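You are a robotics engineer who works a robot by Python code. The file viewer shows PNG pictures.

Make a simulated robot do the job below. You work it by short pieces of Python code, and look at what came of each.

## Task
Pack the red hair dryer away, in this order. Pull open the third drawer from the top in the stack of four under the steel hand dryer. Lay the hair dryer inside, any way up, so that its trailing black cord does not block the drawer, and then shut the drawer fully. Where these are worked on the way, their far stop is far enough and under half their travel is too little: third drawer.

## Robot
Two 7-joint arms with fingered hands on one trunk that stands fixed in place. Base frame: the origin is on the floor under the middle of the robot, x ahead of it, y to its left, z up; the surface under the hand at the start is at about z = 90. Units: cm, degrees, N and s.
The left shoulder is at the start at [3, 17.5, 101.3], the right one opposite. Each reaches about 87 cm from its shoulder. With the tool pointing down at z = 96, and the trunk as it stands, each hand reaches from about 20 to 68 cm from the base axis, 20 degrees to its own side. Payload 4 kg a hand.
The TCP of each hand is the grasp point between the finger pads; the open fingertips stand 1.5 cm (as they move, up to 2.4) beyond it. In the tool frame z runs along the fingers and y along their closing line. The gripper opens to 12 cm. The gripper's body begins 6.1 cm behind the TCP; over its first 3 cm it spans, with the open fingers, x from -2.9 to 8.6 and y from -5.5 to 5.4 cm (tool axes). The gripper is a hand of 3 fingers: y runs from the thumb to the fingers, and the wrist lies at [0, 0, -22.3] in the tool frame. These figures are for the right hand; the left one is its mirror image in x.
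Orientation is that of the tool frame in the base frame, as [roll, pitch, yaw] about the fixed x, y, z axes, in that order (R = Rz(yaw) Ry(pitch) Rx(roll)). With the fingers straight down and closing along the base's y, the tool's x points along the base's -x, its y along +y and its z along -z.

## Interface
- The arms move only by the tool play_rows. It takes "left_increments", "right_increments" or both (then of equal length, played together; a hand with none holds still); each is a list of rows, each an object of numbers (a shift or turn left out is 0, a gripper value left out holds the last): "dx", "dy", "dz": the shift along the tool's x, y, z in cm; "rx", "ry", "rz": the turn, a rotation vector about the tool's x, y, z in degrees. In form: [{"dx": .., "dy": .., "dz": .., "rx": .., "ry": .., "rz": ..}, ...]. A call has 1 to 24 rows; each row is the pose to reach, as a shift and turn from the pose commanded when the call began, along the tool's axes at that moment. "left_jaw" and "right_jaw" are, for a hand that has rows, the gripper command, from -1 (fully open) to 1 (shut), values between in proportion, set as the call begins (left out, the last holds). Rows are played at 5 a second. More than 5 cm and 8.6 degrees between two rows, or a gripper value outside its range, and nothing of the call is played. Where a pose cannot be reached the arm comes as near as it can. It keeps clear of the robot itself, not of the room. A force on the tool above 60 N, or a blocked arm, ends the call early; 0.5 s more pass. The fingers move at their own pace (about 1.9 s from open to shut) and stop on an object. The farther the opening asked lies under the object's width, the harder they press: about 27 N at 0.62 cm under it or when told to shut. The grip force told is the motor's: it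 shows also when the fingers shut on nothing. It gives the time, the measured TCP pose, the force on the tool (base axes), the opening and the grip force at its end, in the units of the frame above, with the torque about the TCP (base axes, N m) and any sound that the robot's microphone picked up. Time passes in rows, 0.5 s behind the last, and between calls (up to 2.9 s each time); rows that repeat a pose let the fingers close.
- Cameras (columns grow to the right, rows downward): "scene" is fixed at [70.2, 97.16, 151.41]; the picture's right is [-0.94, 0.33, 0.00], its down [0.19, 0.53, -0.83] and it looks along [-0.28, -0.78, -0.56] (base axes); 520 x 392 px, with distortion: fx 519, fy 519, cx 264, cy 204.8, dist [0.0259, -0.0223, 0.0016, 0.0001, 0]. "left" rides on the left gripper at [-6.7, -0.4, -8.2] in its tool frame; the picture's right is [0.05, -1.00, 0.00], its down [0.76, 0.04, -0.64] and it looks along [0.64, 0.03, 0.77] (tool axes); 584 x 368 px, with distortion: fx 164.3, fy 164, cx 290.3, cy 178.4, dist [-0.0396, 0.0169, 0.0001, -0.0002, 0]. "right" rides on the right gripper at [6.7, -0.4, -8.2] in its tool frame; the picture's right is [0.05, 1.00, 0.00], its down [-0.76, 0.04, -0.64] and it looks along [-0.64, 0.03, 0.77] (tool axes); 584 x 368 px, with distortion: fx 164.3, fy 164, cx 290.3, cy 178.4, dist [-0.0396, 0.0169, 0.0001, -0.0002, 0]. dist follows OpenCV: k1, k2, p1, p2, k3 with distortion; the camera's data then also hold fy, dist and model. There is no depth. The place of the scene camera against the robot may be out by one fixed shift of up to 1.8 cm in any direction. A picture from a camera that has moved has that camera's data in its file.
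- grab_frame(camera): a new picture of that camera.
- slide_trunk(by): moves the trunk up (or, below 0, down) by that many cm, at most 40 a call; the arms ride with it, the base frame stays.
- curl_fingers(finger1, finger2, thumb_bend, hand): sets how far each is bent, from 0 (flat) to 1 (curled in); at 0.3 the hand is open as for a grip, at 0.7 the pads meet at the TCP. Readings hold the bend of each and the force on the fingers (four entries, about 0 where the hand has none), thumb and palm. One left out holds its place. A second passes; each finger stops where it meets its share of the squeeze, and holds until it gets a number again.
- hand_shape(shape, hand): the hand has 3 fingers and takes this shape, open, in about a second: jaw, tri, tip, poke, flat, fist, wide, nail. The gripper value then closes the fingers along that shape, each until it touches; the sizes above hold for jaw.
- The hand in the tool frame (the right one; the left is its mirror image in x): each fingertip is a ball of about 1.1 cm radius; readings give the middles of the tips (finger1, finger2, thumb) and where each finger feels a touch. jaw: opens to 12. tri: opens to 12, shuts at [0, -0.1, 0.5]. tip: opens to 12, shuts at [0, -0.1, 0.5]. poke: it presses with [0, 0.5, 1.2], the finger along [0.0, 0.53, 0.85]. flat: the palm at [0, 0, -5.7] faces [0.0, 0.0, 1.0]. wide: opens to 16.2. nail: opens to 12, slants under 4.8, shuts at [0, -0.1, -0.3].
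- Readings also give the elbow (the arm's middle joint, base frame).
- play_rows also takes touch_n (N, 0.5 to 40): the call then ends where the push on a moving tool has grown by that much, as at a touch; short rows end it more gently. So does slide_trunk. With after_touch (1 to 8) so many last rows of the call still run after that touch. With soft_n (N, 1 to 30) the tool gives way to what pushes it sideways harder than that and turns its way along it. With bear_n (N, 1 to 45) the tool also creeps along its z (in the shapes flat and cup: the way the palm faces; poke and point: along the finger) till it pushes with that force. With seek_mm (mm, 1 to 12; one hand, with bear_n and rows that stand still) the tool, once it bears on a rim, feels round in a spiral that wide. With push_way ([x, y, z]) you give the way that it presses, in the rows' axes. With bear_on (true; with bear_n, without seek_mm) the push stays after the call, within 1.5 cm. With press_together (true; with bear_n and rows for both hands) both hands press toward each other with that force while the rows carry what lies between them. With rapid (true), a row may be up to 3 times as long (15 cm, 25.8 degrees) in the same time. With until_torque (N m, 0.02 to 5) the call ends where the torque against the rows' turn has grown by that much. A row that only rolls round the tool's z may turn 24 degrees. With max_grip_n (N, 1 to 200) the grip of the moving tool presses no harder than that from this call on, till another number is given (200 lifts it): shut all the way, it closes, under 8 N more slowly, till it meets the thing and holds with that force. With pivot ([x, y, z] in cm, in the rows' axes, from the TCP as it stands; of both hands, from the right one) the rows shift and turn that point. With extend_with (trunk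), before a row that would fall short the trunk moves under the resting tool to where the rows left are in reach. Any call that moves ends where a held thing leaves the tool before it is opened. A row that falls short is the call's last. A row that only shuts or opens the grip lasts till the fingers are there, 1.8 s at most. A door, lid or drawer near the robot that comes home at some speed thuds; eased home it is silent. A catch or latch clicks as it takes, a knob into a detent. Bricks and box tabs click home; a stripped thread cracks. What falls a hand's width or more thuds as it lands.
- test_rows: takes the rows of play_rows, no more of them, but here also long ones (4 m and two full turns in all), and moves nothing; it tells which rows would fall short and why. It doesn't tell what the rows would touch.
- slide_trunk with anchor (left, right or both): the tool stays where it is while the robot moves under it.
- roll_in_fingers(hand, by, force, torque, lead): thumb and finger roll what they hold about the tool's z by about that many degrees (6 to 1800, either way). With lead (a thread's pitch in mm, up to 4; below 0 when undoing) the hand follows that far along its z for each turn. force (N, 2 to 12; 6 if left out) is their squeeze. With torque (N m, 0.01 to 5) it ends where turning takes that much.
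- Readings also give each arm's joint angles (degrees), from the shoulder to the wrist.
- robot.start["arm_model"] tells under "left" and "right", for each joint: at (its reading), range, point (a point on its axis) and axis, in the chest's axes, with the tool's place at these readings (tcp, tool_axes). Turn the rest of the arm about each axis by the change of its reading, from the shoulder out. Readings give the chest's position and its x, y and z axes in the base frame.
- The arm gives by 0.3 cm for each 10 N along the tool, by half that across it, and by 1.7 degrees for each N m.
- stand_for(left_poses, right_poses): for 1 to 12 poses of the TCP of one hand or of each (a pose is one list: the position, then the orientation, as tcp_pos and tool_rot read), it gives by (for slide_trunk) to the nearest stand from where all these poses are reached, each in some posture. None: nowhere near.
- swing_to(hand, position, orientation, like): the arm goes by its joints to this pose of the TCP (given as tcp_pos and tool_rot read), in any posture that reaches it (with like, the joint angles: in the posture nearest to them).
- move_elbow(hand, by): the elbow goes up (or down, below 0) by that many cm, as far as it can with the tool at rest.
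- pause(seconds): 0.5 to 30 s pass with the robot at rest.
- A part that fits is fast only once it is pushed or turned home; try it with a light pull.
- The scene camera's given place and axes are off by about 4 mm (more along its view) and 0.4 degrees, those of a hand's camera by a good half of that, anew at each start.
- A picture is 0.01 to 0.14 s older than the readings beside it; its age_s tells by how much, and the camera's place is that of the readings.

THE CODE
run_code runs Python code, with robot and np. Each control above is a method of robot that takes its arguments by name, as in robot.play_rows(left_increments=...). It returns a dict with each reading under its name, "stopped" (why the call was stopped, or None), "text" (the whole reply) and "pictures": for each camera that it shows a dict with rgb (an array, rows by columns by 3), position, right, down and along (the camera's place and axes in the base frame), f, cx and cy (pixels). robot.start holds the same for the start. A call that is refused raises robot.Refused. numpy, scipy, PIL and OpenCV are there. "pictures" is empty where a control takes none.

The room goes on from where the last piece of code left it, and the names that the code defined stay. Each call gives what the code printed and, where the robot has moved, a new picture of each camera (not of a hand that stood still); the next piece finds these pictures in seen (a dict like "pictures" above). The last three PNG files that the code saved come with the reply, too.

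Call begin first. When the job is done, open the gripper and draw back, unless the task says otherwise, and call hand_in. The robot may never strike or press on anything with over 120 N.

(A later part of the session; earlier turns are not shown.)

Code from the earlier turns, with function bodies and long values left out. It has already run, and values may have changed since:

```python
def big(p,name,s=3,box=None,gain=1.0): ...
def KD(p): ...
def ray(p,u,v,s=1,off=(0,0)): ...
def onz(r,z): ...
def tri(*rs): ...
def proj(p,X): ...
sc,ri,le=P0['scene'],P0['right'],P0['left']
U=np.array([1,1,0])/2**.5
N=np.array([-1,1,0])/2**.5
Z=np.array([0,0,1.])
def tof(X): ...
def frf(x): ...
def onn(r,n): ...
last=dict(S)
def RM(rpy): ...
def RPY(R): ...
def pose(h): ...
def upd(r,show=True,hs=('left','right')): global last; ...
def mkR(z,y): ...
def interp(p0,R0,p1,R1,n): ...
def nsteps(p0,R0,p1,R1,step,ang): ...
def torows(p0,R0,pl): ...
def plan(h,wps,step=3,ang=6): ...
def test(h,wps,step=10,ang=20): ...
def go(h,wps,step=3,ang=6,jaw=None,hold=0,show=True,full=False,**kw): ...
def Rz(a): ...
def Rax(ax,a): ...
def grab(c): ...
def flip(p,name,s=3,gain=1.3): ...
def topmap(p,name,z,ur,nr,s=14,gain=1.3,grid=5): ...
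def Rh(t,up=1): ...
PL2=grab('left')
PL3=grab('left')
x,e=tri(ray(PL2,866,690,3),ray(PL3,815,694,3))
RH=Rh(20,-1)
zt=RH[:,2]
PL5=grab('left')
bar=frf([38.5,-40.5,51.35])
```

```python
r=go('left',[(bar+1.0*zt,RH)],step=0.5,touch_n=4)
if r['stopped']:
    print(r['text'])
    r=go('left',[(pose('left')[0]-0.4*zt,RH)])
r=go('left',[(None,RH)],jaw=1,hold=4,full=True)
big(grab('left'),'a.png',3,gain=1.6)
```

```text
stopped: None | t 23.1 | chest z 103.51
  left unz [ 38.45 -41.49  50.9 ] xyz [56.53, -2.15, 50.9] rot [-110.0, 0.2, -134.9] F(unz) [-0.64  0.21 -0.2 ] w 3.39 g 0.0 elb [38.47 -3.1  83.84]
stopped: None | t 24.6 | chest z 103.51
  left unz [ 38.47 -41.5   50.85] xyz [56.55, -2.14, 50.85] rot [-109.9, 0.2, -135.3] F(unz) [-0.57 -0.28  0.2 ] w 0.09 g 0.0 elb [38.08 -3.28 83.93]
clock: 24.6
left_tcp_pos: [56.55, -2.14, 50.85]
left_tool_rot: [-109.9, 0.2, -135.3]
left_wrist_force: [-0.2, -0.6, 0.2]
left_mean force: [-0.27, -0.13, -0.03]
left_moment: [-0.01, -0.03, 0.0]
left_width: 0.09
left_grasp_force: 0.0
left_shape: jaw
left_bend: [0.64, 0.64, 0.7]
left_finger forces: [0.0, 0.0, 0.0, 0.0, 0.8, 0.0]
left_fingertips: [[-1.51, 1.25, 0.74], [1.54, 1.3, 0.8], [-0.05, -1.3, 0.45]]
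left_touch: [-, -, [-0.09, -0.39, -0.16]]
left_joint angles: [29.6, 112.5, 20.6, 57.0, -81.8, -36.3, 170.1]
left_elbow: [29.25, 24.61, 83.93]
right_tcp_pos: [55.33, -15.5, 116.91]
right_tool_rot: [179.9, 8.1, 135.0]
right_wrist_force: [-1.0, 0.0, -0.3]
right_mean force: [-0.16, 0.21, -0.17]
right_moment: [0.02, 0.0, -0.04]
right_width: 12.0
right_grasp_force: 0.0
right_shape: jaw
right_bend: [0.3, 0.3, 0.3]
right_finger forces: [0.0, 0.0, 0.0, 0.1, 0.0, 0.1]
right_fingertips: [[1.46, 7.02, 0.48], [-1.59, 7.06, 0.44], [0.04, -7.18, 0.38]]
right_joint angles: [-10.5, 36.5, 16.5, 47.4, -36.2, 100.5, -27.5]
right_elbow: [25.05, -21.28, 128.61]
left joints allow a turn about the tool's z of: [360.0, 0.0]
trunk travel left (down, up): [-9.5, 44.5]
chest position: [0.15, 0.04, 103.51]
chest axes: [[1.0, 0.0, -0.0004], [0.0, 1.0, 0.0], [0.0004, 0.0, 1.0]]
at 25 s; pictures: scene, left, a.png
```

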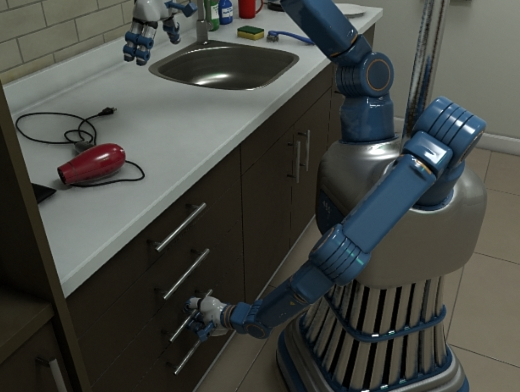

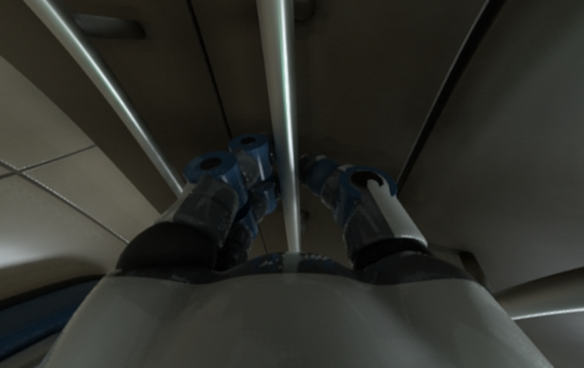

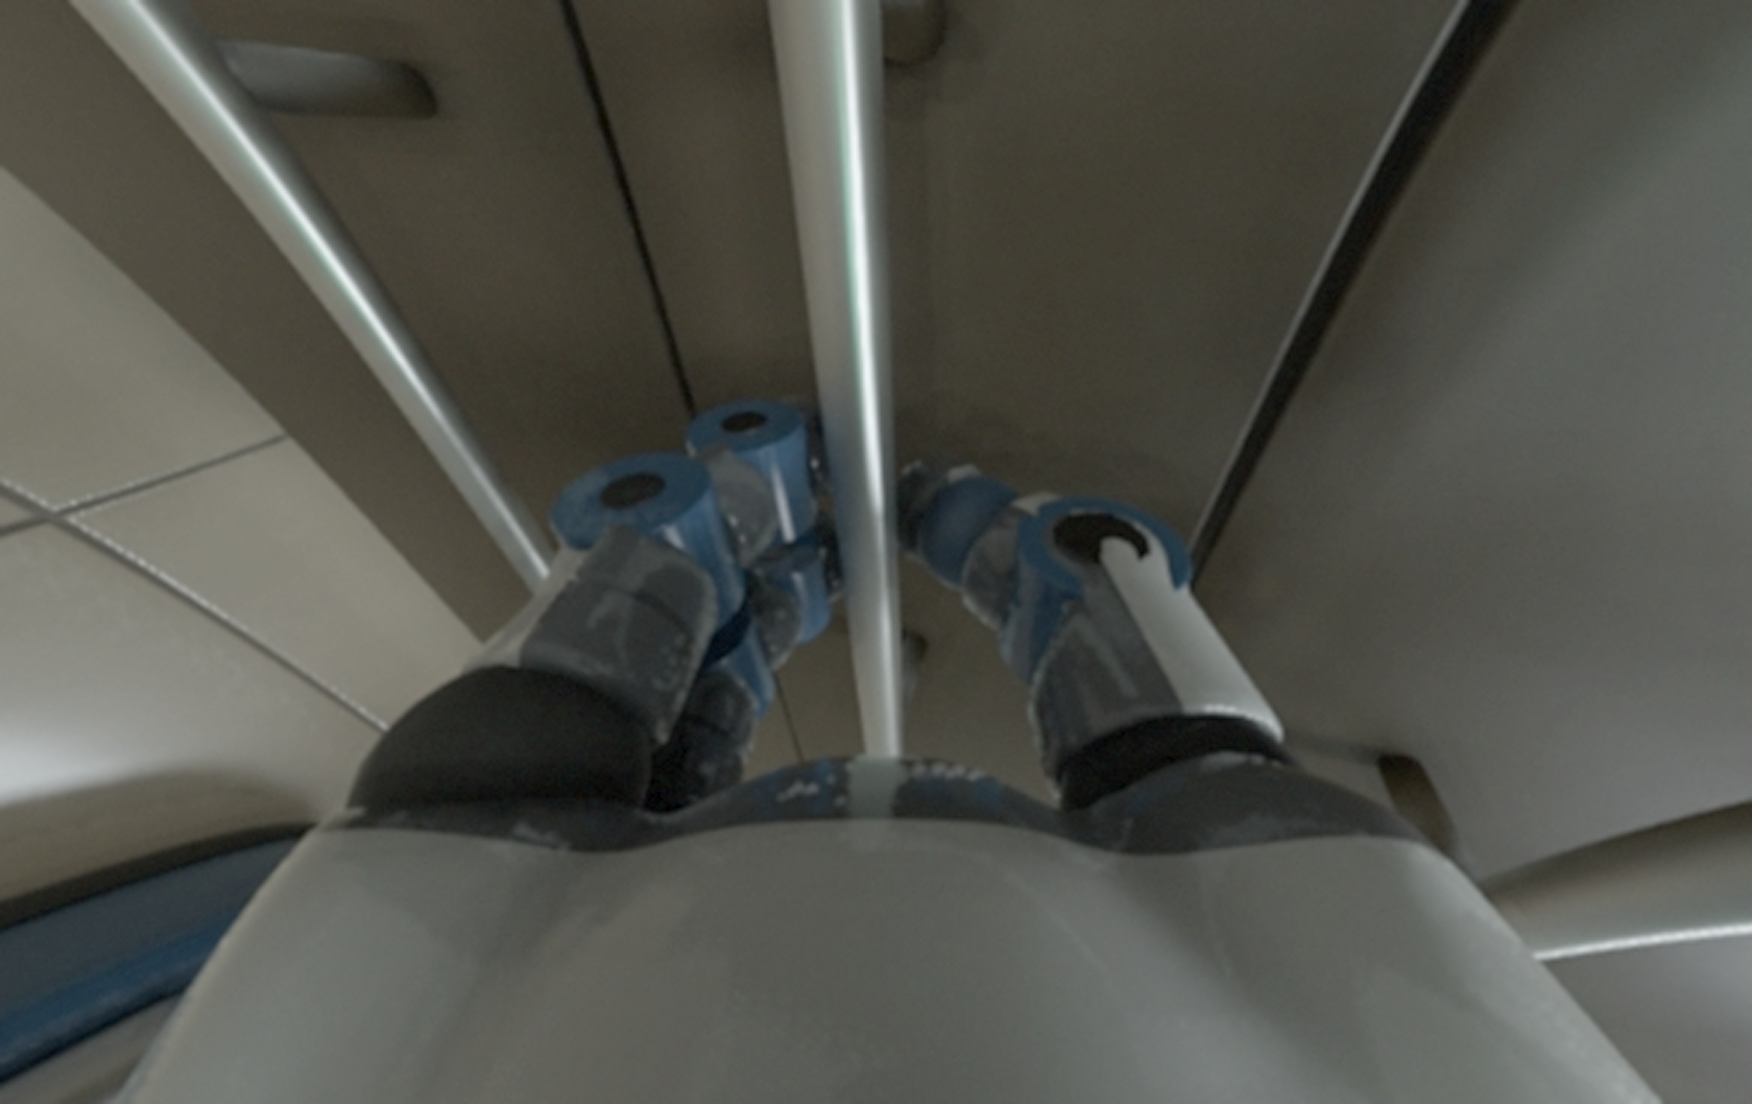

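```python
r=upd(robot.pause(seconds=0.6),hs=('left',))
p0=pose('left')[0].copy();print(last['left_touch'] if 'left_touch' in r else None)
r=go('left',[(p0+4*N,RH)],step=0.5,touch_n=30)
print(r.get('left_touch'),r['left_finger forces'])
if not r['stopped']:
    r=go('left',[(p0+14*N,RH)],step=0.6,touch_n=20)
    print(r.get('left_touch'),r['left_finger forces'])
big(grab('scene'),'a.png',3,gain=1.6)
```

```text
stopped: None | t 25.2 | chest z 103.49
  left unz [ 38.57 -41.76  50.47] xyz [56.8, -2.26, 50.47] rot [-110.1, 0.1, -135.4] F(unz) [ 0.42 -4.53 -2.4 ] w 0.14 g 27.2 elb [37.7  -3.27 84.04]
[[-1.5, 0.56, -0.57], [1.54, 0.61, -0.51], [0.05, -0.35, -0.39]]
stopped: None | t 27.3 | chest z 103.49
  left unz [ 38.5  -37.4   50.56] xyz [53.67, 0.78, 50.56] rot [-109.9, -0.1, -135.1] F(unz) [-2.26  0.14 -4.  ] w 0.03 g 27.1 elb [39.67 -0.47 84.43]
[[-1.51, 0.68, -0.63], [1.51, 0.72, -0.59], [0.0, -0.25, -0.37]] [12.8, 13.0, 0.0, 0.0, 19.8, 0.0]
stopped: None | t 31.6 | chest z 103.45
  left unz [ 38.59 -27.8   50.65] xyz [46.94, 7.63, 50.65] rot [-109.8, -0.2, -135.0] F(unz) [ 1.06 -0.78 -1.  ] w 0.05 g 27.8 elb [42.78  7.09 85.2 ]
[[-1.51, 0.76, -0.74], [1.52, 0.78, -0.81], [0.0, -0.03, -0.58]] [10.6, 10.7, 0.0, 0.0, 17.0, 0.1]
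at 32 s; pictures: scene, left, a.png
```

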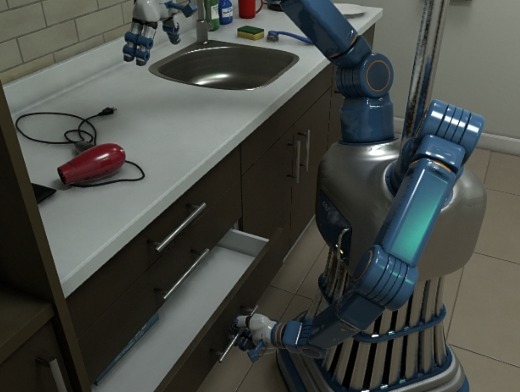

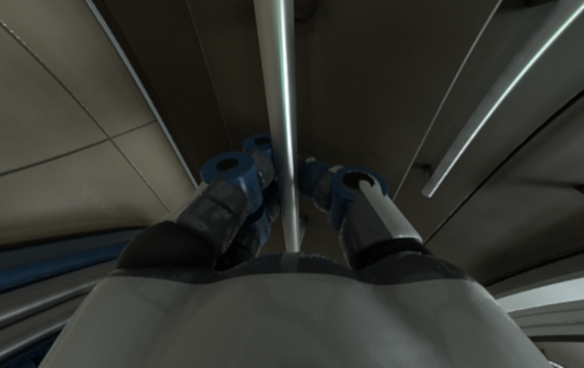

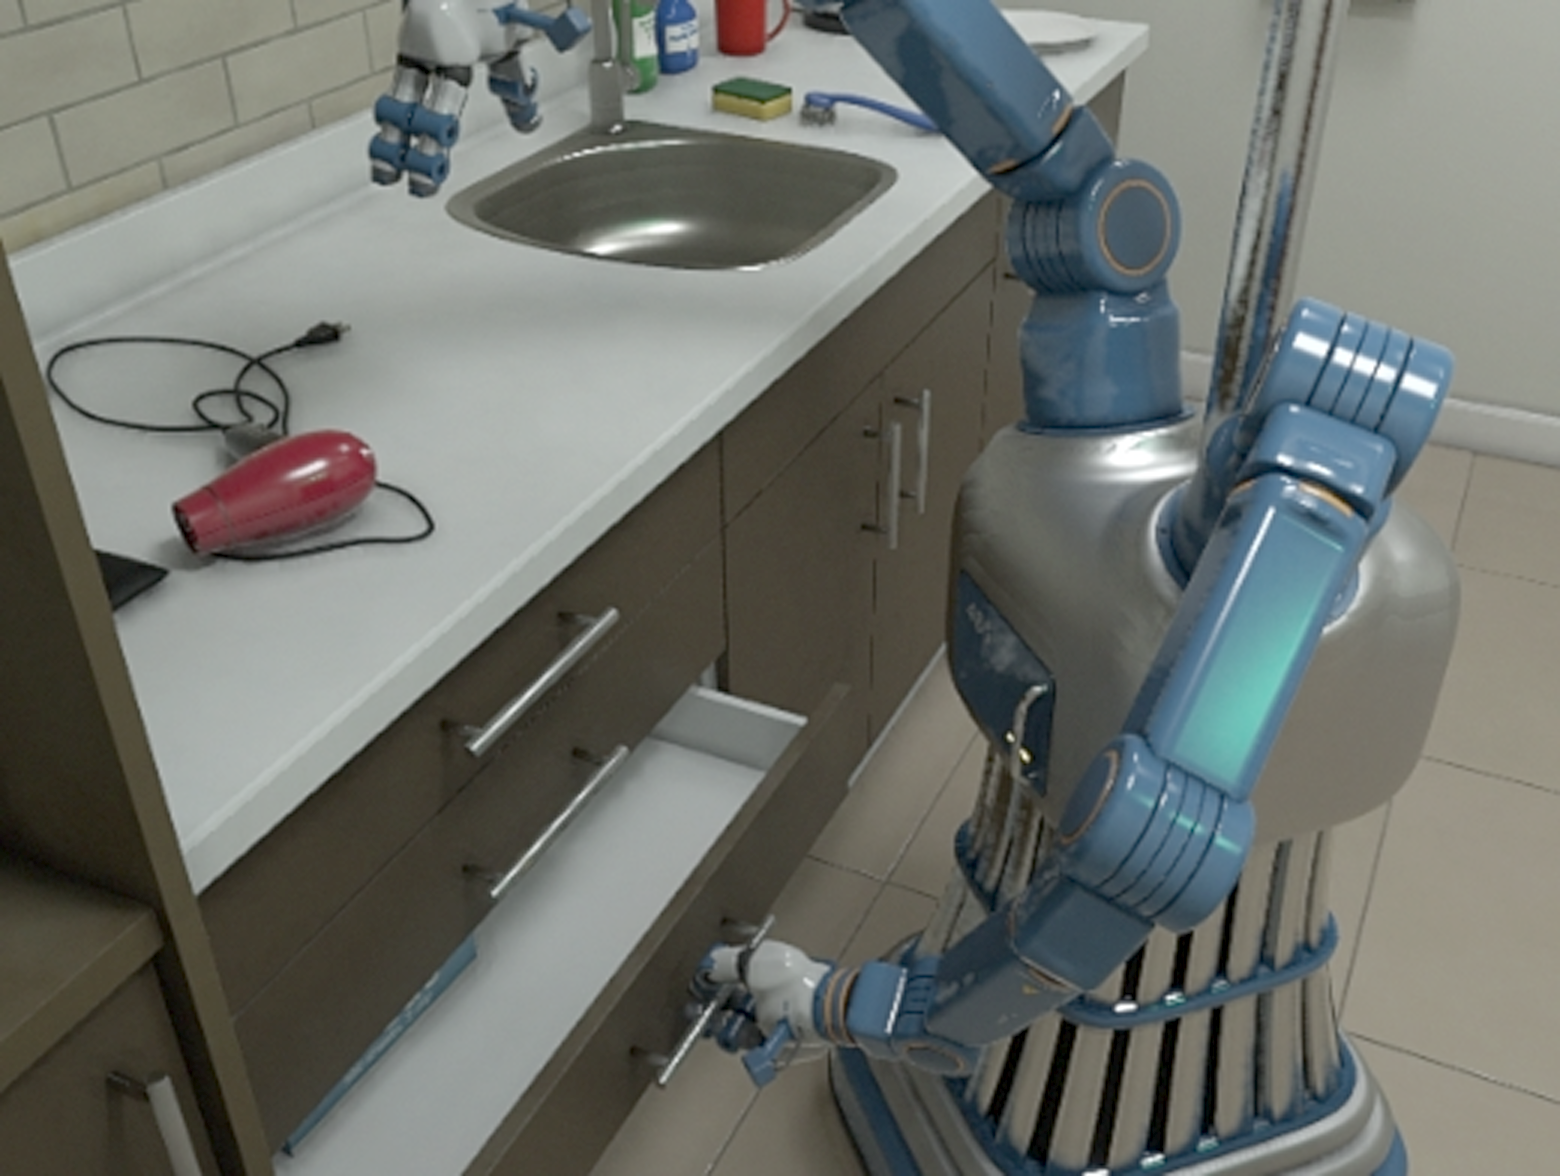

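```python
Rv=mkR(-Z*np.cos(np.radians(20))-U*np.sin(np.radians(20)),N)
r=test('right',[(frf([10,-34,102]),Rv)])
if 'every row is in reach' in r:
    r=go('right',[(frf([10,-34,102]),Rv)])
    P3=grab('right');big(P3,'a.png',3,gain=1.6)
```

```text
every row is in reach
right fingertips at the last pose, as now bent (base frame): [[24.9, -13.2, 102.1], [26.9, -11.2, 101.1], [36.0, -22.2, 101.8]]
stopped: None | t 35.3 | chest z 103.45
  right unz [  9.81 -33.97 101.97] xyz [30.96, -17.08, 101.97] rot [-179.8, -19.9, -134.8] F(unz) [ 0.49 -0.07 -1.3 ] w 12.0 g 0.1 elb [-10.53 -28.32 134.24]
at 35 s; pictures: scene, right, a.png
```

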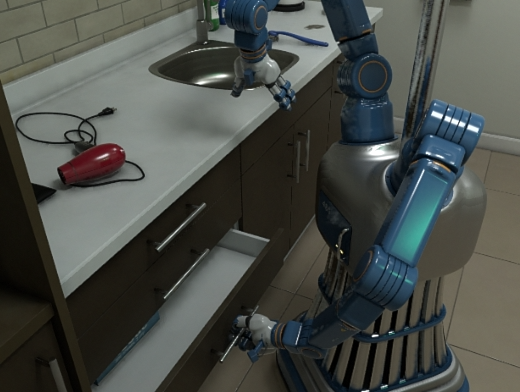

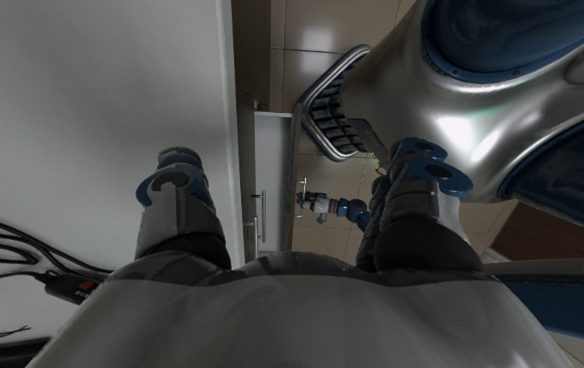

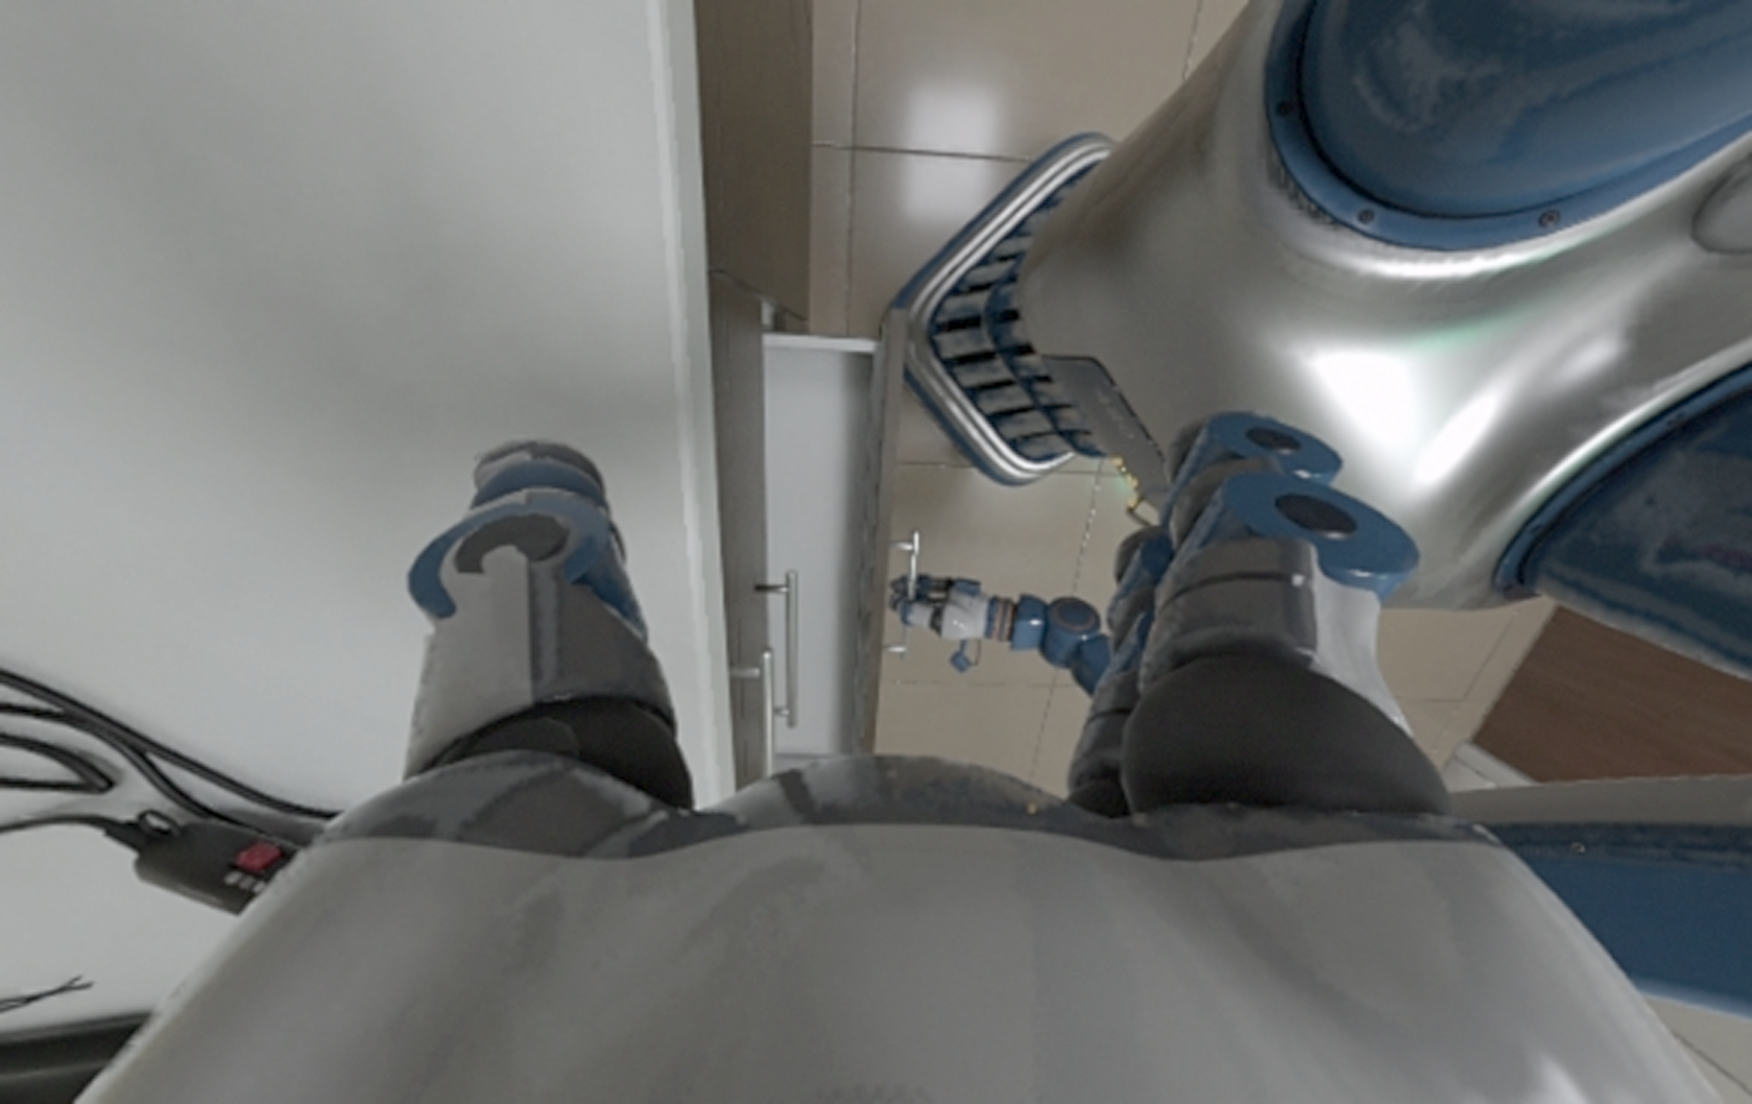

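```python
print('drawer corner',tof(onz(ray(P3,906,310,3),58.5)), 'ring',tof(onz(ray(P3,985,315,3),42)),'body',tof(onz(ray(P3,1018,300,3),64)))
r=upd(robot.slide_trunk(by=5,anchor='left'),hs=('left',))
p1=pose('left')[0].copy()
tgt=p0+21*N;tgt[2]=p1[2]
test('left',[(tgt+6*N,RH)],step=3)
r=go('left',[(tgt,RH)],step=0.5,touch_n=9)
print(r.get('left_touch'),r['left_finger forces'])
P4=grab('right');big(P4,'a.png',6,(230,30,420,240),gain=1.6)
```

```text
drawer corner [  1.98 -30.38  58.5 ] ring [  0.54 -18.73  42.  ] body [  1.02 -20.83  64.  ]
stopped: None | t 36.6 | chest z 108.07
  left unz [ 38.43 -27.92  50.6 ] xyz [46.92, 7.43, 50.6] rot [-109.8, -0.3, -135.1] F(unz) [ 2.12 -1.13 -5.8 ] w 0.14 g 27.1 elb [39.7   4.94 86.75]
every row is in reach
left fingertips at the last pose, as now bent (base frame): [[38.8, 17.7, 50.2], [36.7, 15.6, 50.2], [37.7, 16.7, 51.5]]
stopped: None | t 40.1 | chest z 108.08
  left unz [ 38.59 -20.81  50.64] xyz [42.0, 12.57, 50.64] rot [-109.8, 0.2, -134.7] F(unz) [-1.63 -1.48 -6.  ] w 0.02 g 27.1 elb [41.08  9.48 87.56]
[[-1.45, 0.81, -1.0], [1.47, 0.86, -1.08], [-0.03, 0.0, -0.49]] [11.6, 12.0, 0.1, 0.0, 15.2, 0.1]
at 40 s; pictures: scene, right, left, a.png
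```

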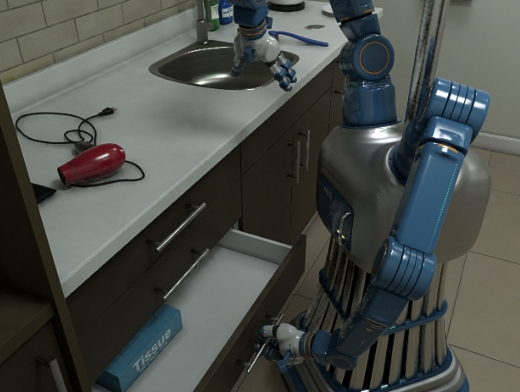

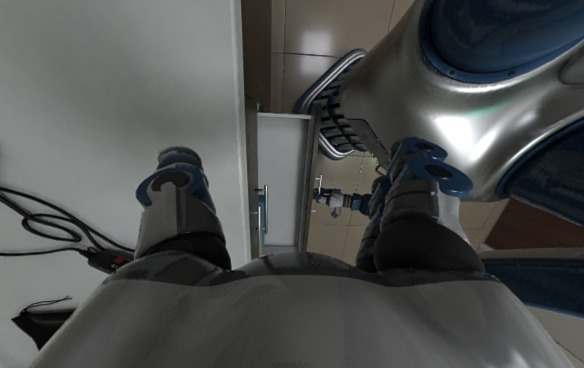

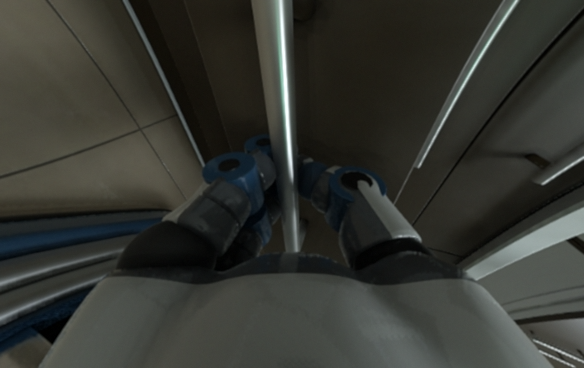

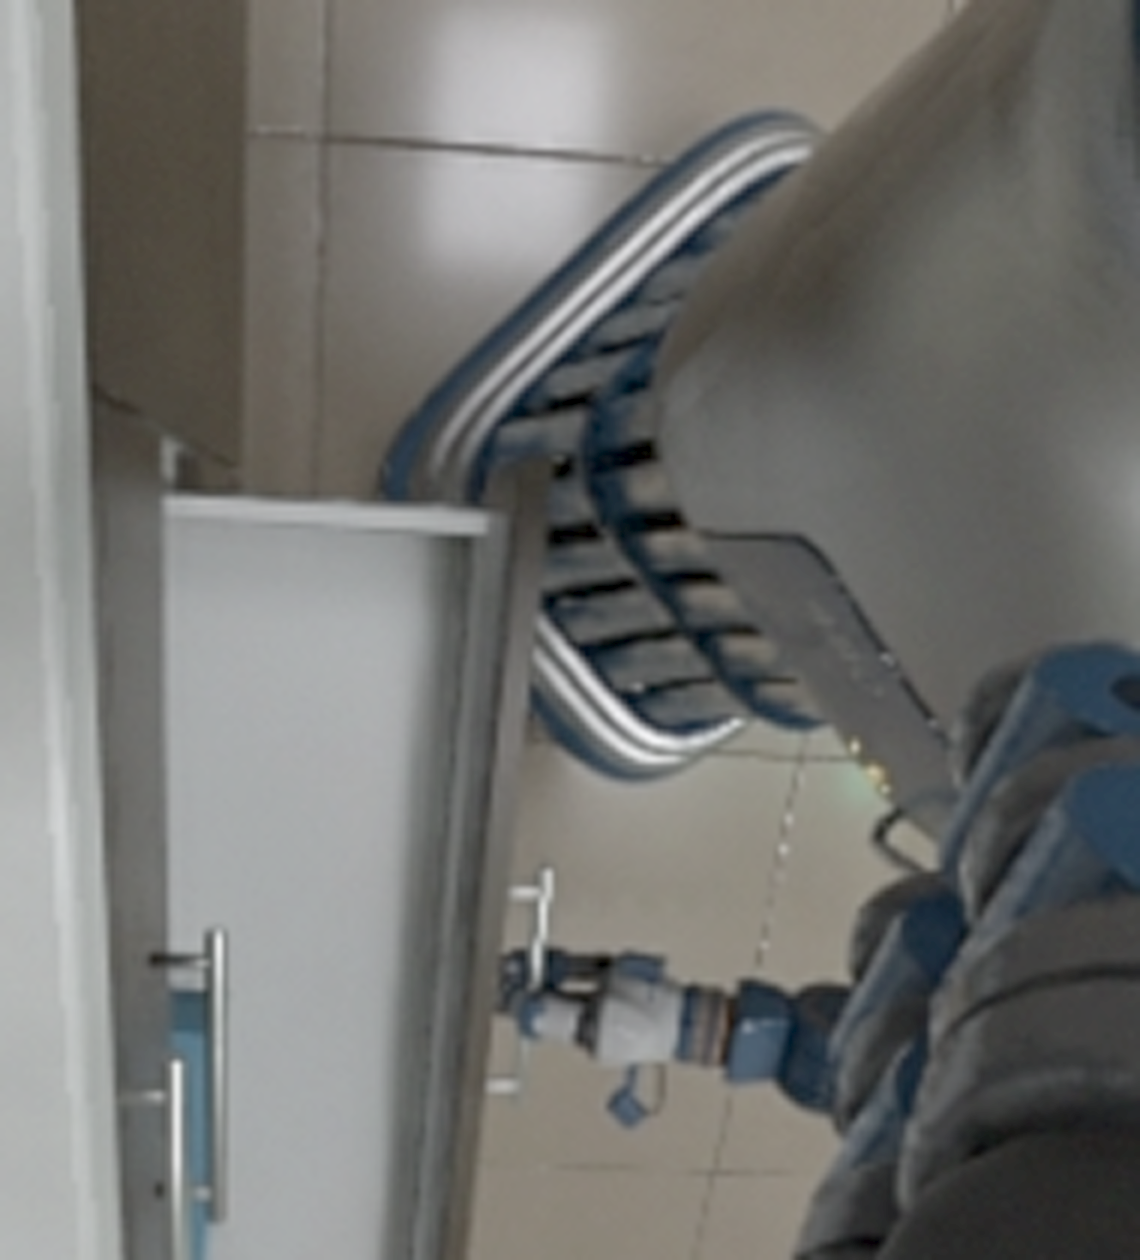

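```python
p1=pose('left')[0].copy()
r=go('left',[(p1+3.5*N+0.2*Z,RH)],step=0.25,touch_n=7)
print(r.get('left_touch'),r['left_finger forces'])
P5=grab('right');big(P5,'a.png',10,(270,60,380,170),gain=1.8)
big(grab('scene'),'b.png',6,(220,200,400,392),gain=1.8)
```

```text
stopped: stopped in row 12 (left hand): the force on the tool changed by as much as was asked; the commanded pose now lies on the row's line, as far along as the tool got | t 43.0 | chest z 108.08
  left unz [ 38.41 -18.41  50.65] xyz [40.18, 14.14, 50.65] rot [-110.0, -0.1, -135.0] F(unz) [-0.92 -0.64 -7.1 ] w 0.13 g 26.8 elb [41.34 11.22 88.12]
ENDED, err 1.13
clock: 43.0
left_tcp_pos: [40.18, 14.14, 50.65]
left_tool_rot: [-110.0, -0.1, -135.0]
left_wrist_force: [-0.2, -1.1, -7.1]
left_moment: [-0.1, -0.12, -0.01]
left_width: 0.13
left_grasp_force: 26.8
left_shape: jaw
left_bend: [0.75, 0.75, 0.77]
left_finger forces: [9.2, 10.1, 0.1, 0.0, 13.8, 0.0]
left_fingertips: [[-1.53, 0.58, 0.54], [1.6, 0.63, 0.36], [-0.04, -0.41, -0.22]]
left_touch: [[-1.56, 0.92, -1.23], [1.59, 0.86, -1.21], [0.01, -0.07, -0.47]]
left_joint angles: [53.7, 105.3, 3.0, 73.0, -93.0, -53.8, 165.3]
left_elbow: [21.3, 37.17, 88.12]
right_tcp_pos: [31.06, -17.08, 107.07]
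right_to
[[-1.56, 0.92, -1.23], [1.59, 0.86, -1.21], [0.01, -0.07, -0.47]] [9.2, 10.1, 0.1, 0.0, 13.8, 0.0]
at 43 s; pictures: scene, left, a.png, b.png
```

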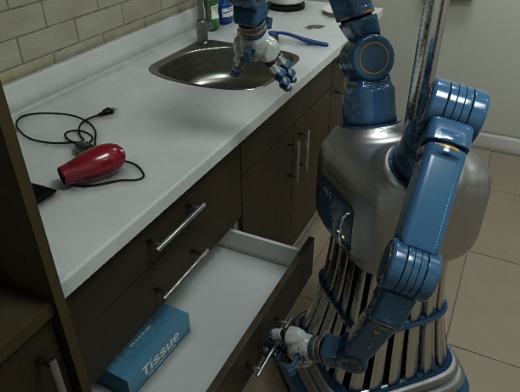

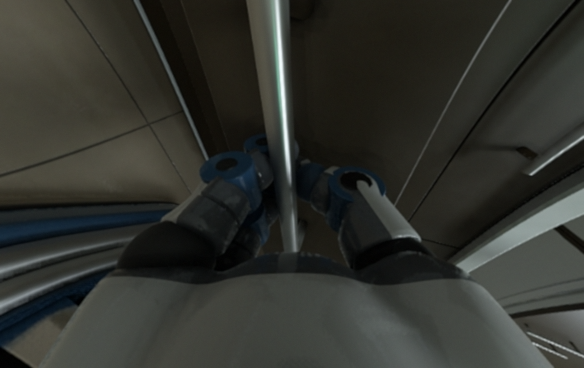

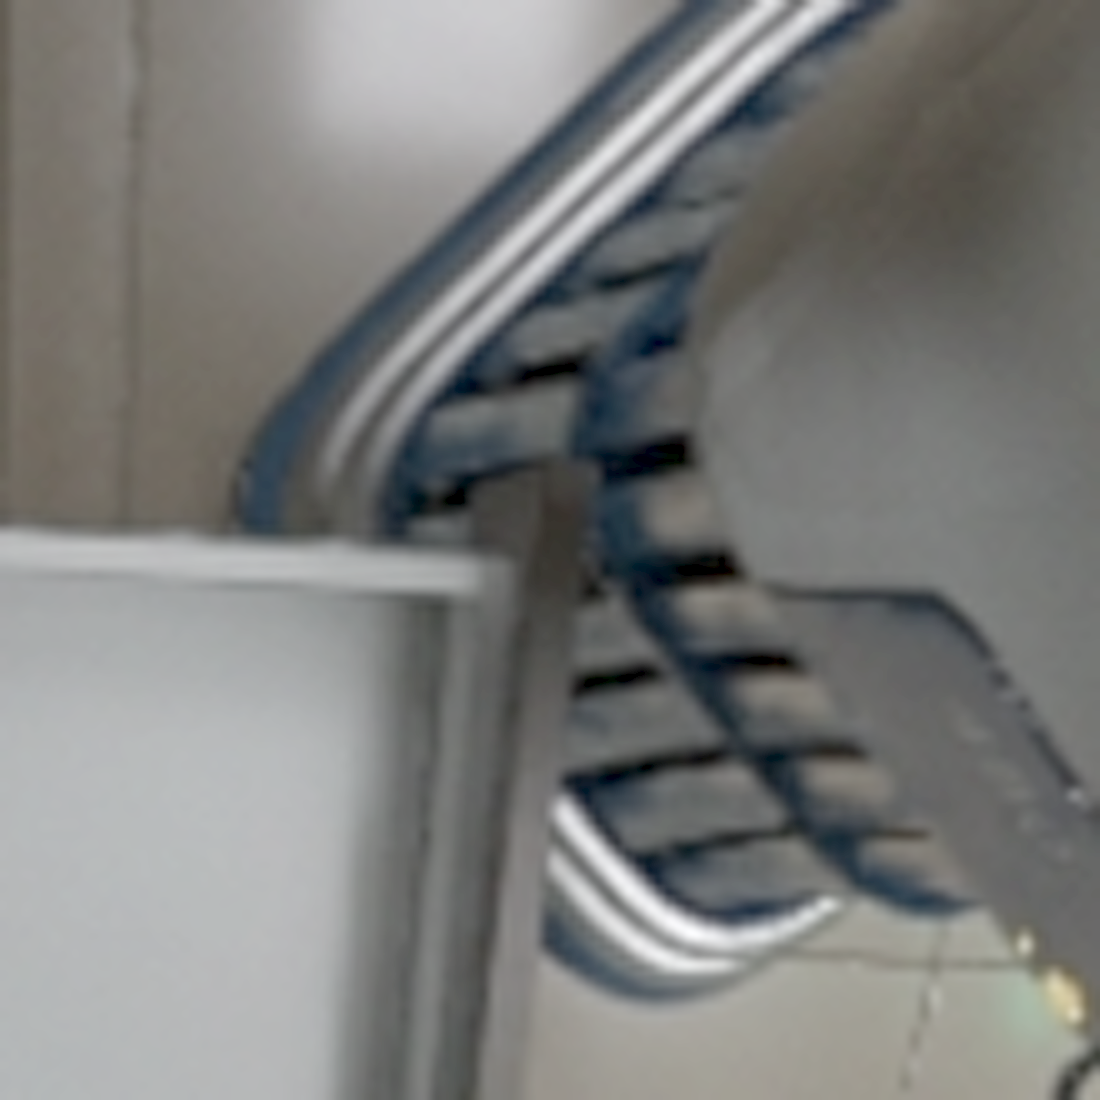

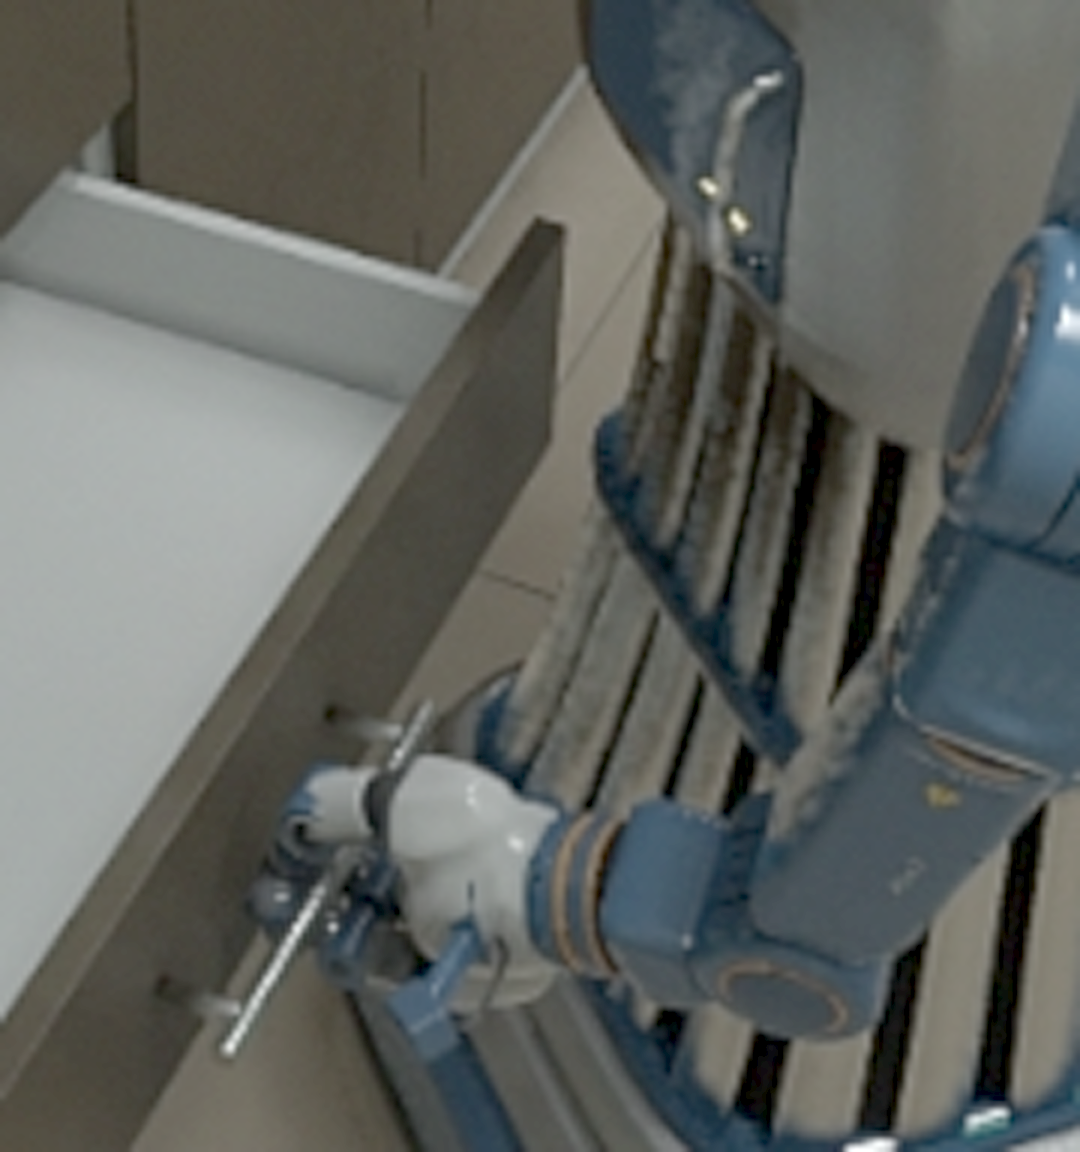

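```python
for i in range(5):
    p1=pose('left')[0].copy()
    r=go('left',[(p1+0.3*N,RH)],step=0.15,hold=2,show=False,touch_n=12)
    print(tof(r['left_tcp_pos']),tof(r.get('left_mean force',r['left_wrist_force'])),r['stopped'],r['left_fingertips'])
    if r['stopped'] or tof(r['left_wrist_force'])[1]<-10: break
big(grab('scene'),'b.png',6,(220,200,400,392),gain=1.8)
```

```text
[ 38.44 -18.36  50.6 ] [-0.66 -1.41 -9.47] None [[-1.53, 0.58, 0.54], [1.6, 0.63, 0.36], [-0.04, -0.41, -0.22]]
[ 38.42 -18.16  50.59] [-0.91 -1.26 -9.  ] None [[-1.53, 0.58, 0.54], [1.6, 0.63, 0.36], [-0.04, -0.41, -0.22]]
[ 38.44 -17.79  50.7 ] [ -0.82  -1.13 -13.8 ] None [[-1.53, 0.58, 0.54], [1.63, 0.73, 0.62], [-0.04, -0.41, -0.22]]
[ 38.42 -17.52  50.71] [  0.08  -1.19 -14.02] None [[-1.5, 0.72, 0.55], [1.65, 0.69, 0.57], [-0.04, -0.41, -0.22]]
[ 38.52 -17.15  50.68] [ -2.13  -1.24 -11.96] None [[-1.58, 0.57, 0.47], [1.65, 0.69, 0.57], [-0.04, -0.41, -0.22]]
at 49 s; pictures: scene, left, b.png
```

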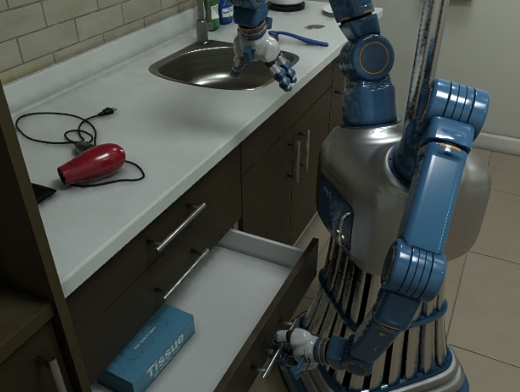

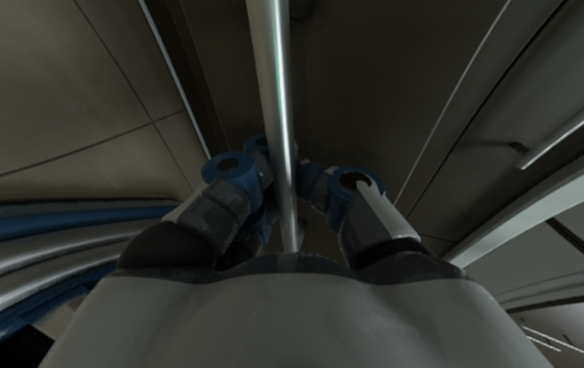

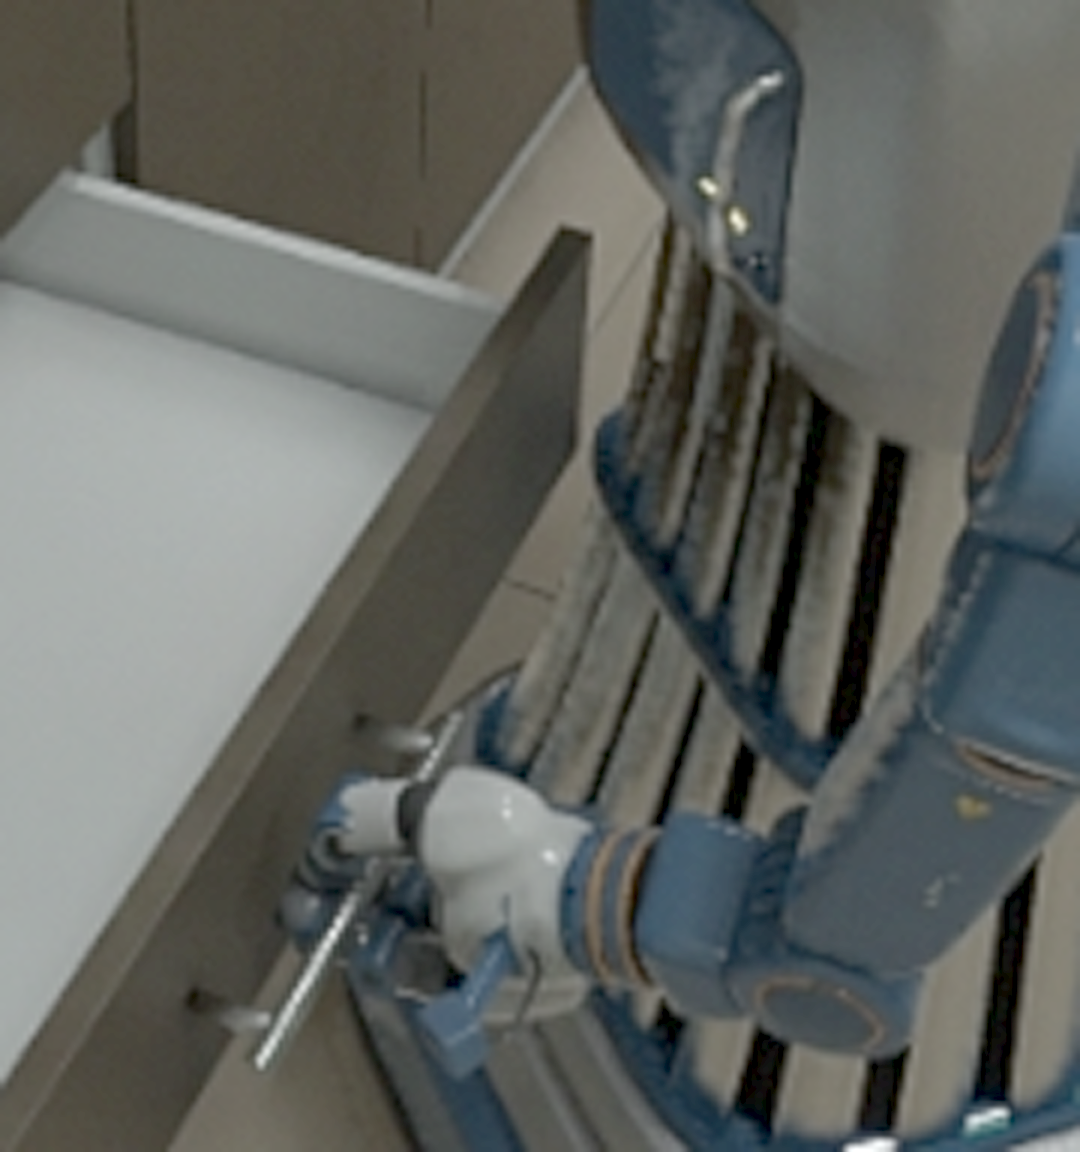

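```python
p1=pose('left')[0].copy()
r=go('left',[(p1-0.25*Z,RH)],step=0.15,hold=2,show=False)
print(tof(r['left_tcp_pos']),tof(r.get('left_mean force',r['left_wrist_force'])))
for i in range(4):
    p1=pose('left')[0].copy()
    r=go('left',[(p1+0.3*N,RH)],step=0.15,hold=2,show=False,touch_n=8)
    f=tof(r.get('left_mean force',r['left_wrist_force']))
    print(tof(r['left_tcp_pos']),f,r['stopped'])
    if r['stopped'] or f[1]<-3: break
big(grab('scene'),'b.png',6,(220,200,400,392),gain=1.8)
```

```text
[ 38.4  -17.16  50.67] [-1.17 -0.29 -6.56]
[ 38.49 -16.89  50.66] [-0.98 -1.15 -5.61] None
[ 38.51 -16.42  50.65] [-0.91 -1.03 -3.95] None
[ 38.42 -16.25  50.52] [-0.74 -0.86 -2.93] None
[ 38.52 -15.94  50.58] [-1.05 -1.05 -2.93] None
at 55 s; pictures: scene, left, b.png
```

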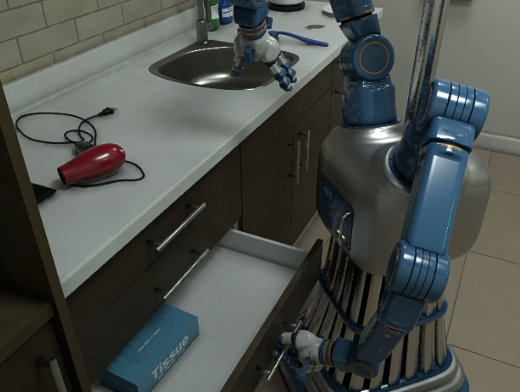

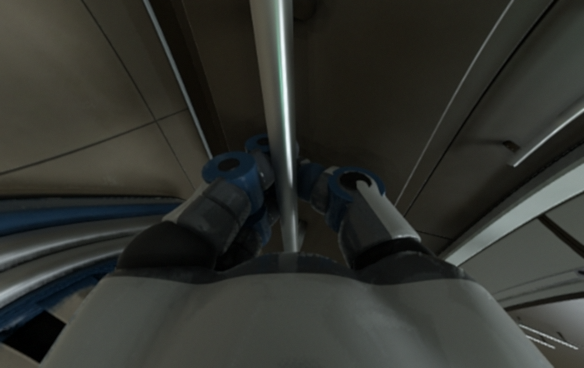

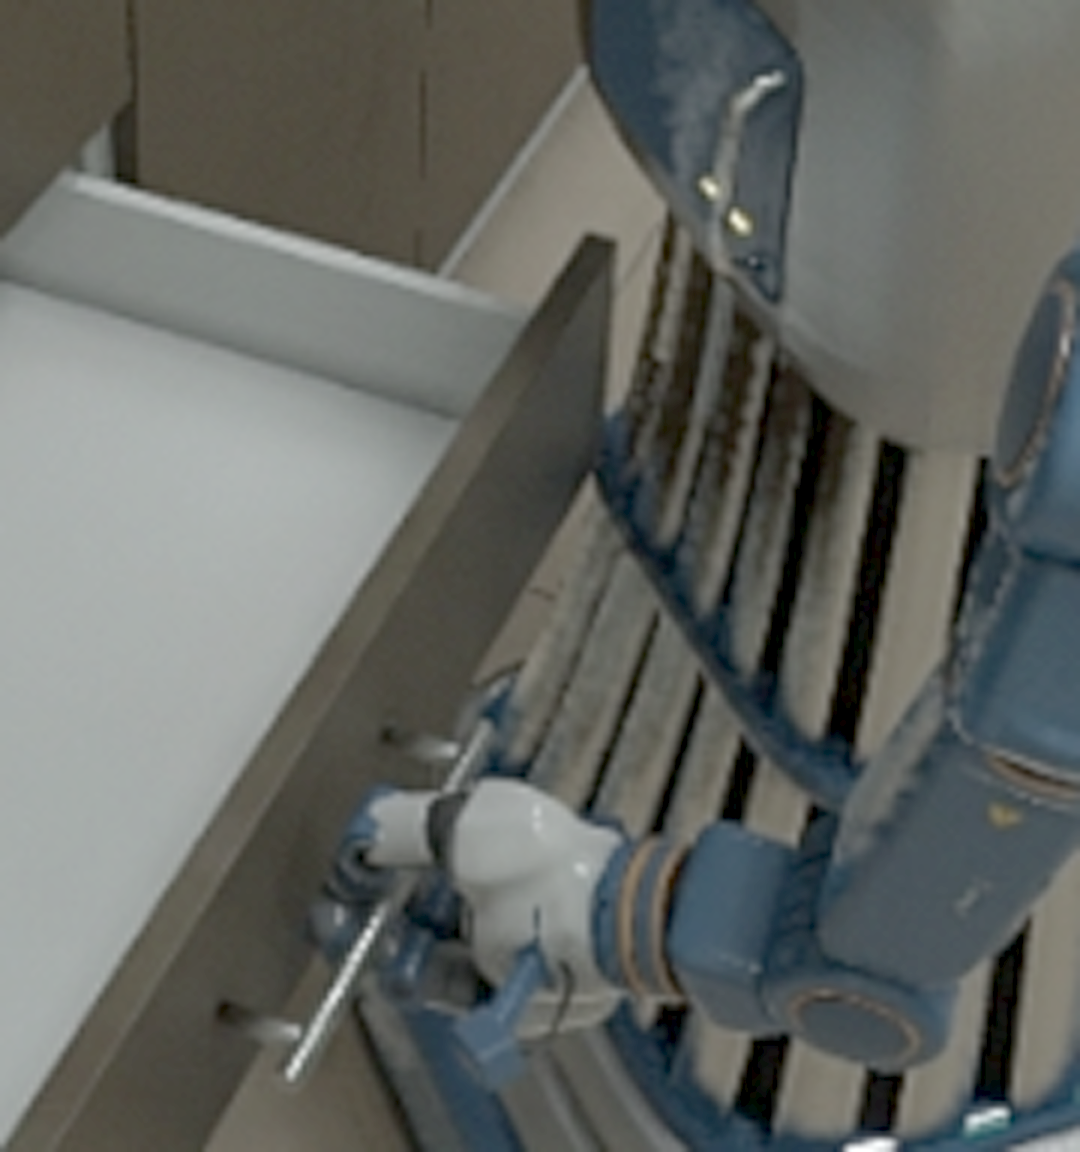

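```python
grip_open=pose('left')[0].copy()
r=go('left',[(None,RH)],jaw=0.45,hold=5)
r=go('left',[(pose('left')[0]-5*zt,RH)],step=1,touch_n=5)
r=test('left',[(frf([38.5,-8,64]),Rh(35,-1)),(frf([40,-14,74]),Rh(45,-1))])
if 'every row is in reach' in r:
    r=go('left',[(frf([38.5,-8,64]),Rh(35,-1)),(frf([40,-14,72]),Rh(40,-1))],step=2.5,ang=4)
    PL6=grab('left');big(PL6,'a.png',3,gain=1.6)
```

```text
stopped: None | t 56.4 | chest z 108.03
  left unz [ 38.49 -15.81  50.68] xyz [38.4, 16.04, 50.68] rot [-110.4, 0.0, -135.3] F(unz) [-0.71  1.41 -0.5 ] w 3.35 g 0.1 elb [41.73 12.12 88.79]
stopped: None | t 58.8 | chest z 108.03
  left unz [ 38.39 -11.26  52.45] xyz [35.11, 19.18, 52.45] rot [-110.0, 0.1, -135.1] F(unz) [ 0.57  0.28 -0.6 ] w 3.25 g 0.1 elb [42.46 14.94 90.1 ]
every row is in reach
left fingertips at the last pose, as now bent (base frame): [[38.1, 20.7, 71.9], [36.0, 18.6, 71.8], [39.8, 16.9, 75.8]]
stopped: None | t 61.2 | chest z 108.01
  left unz [ 40.09 -13.95  72.01] xyz [38.21, 18.48, 72.01] rot [-130.0, -0.3, -134.8] F(unz) [ 0.   -0.28 -0.3 ] w 3.25 g 0.1 elb [ 47.09  13.15 115.09]
at 61 s; pictures: scene, left, a.png
```

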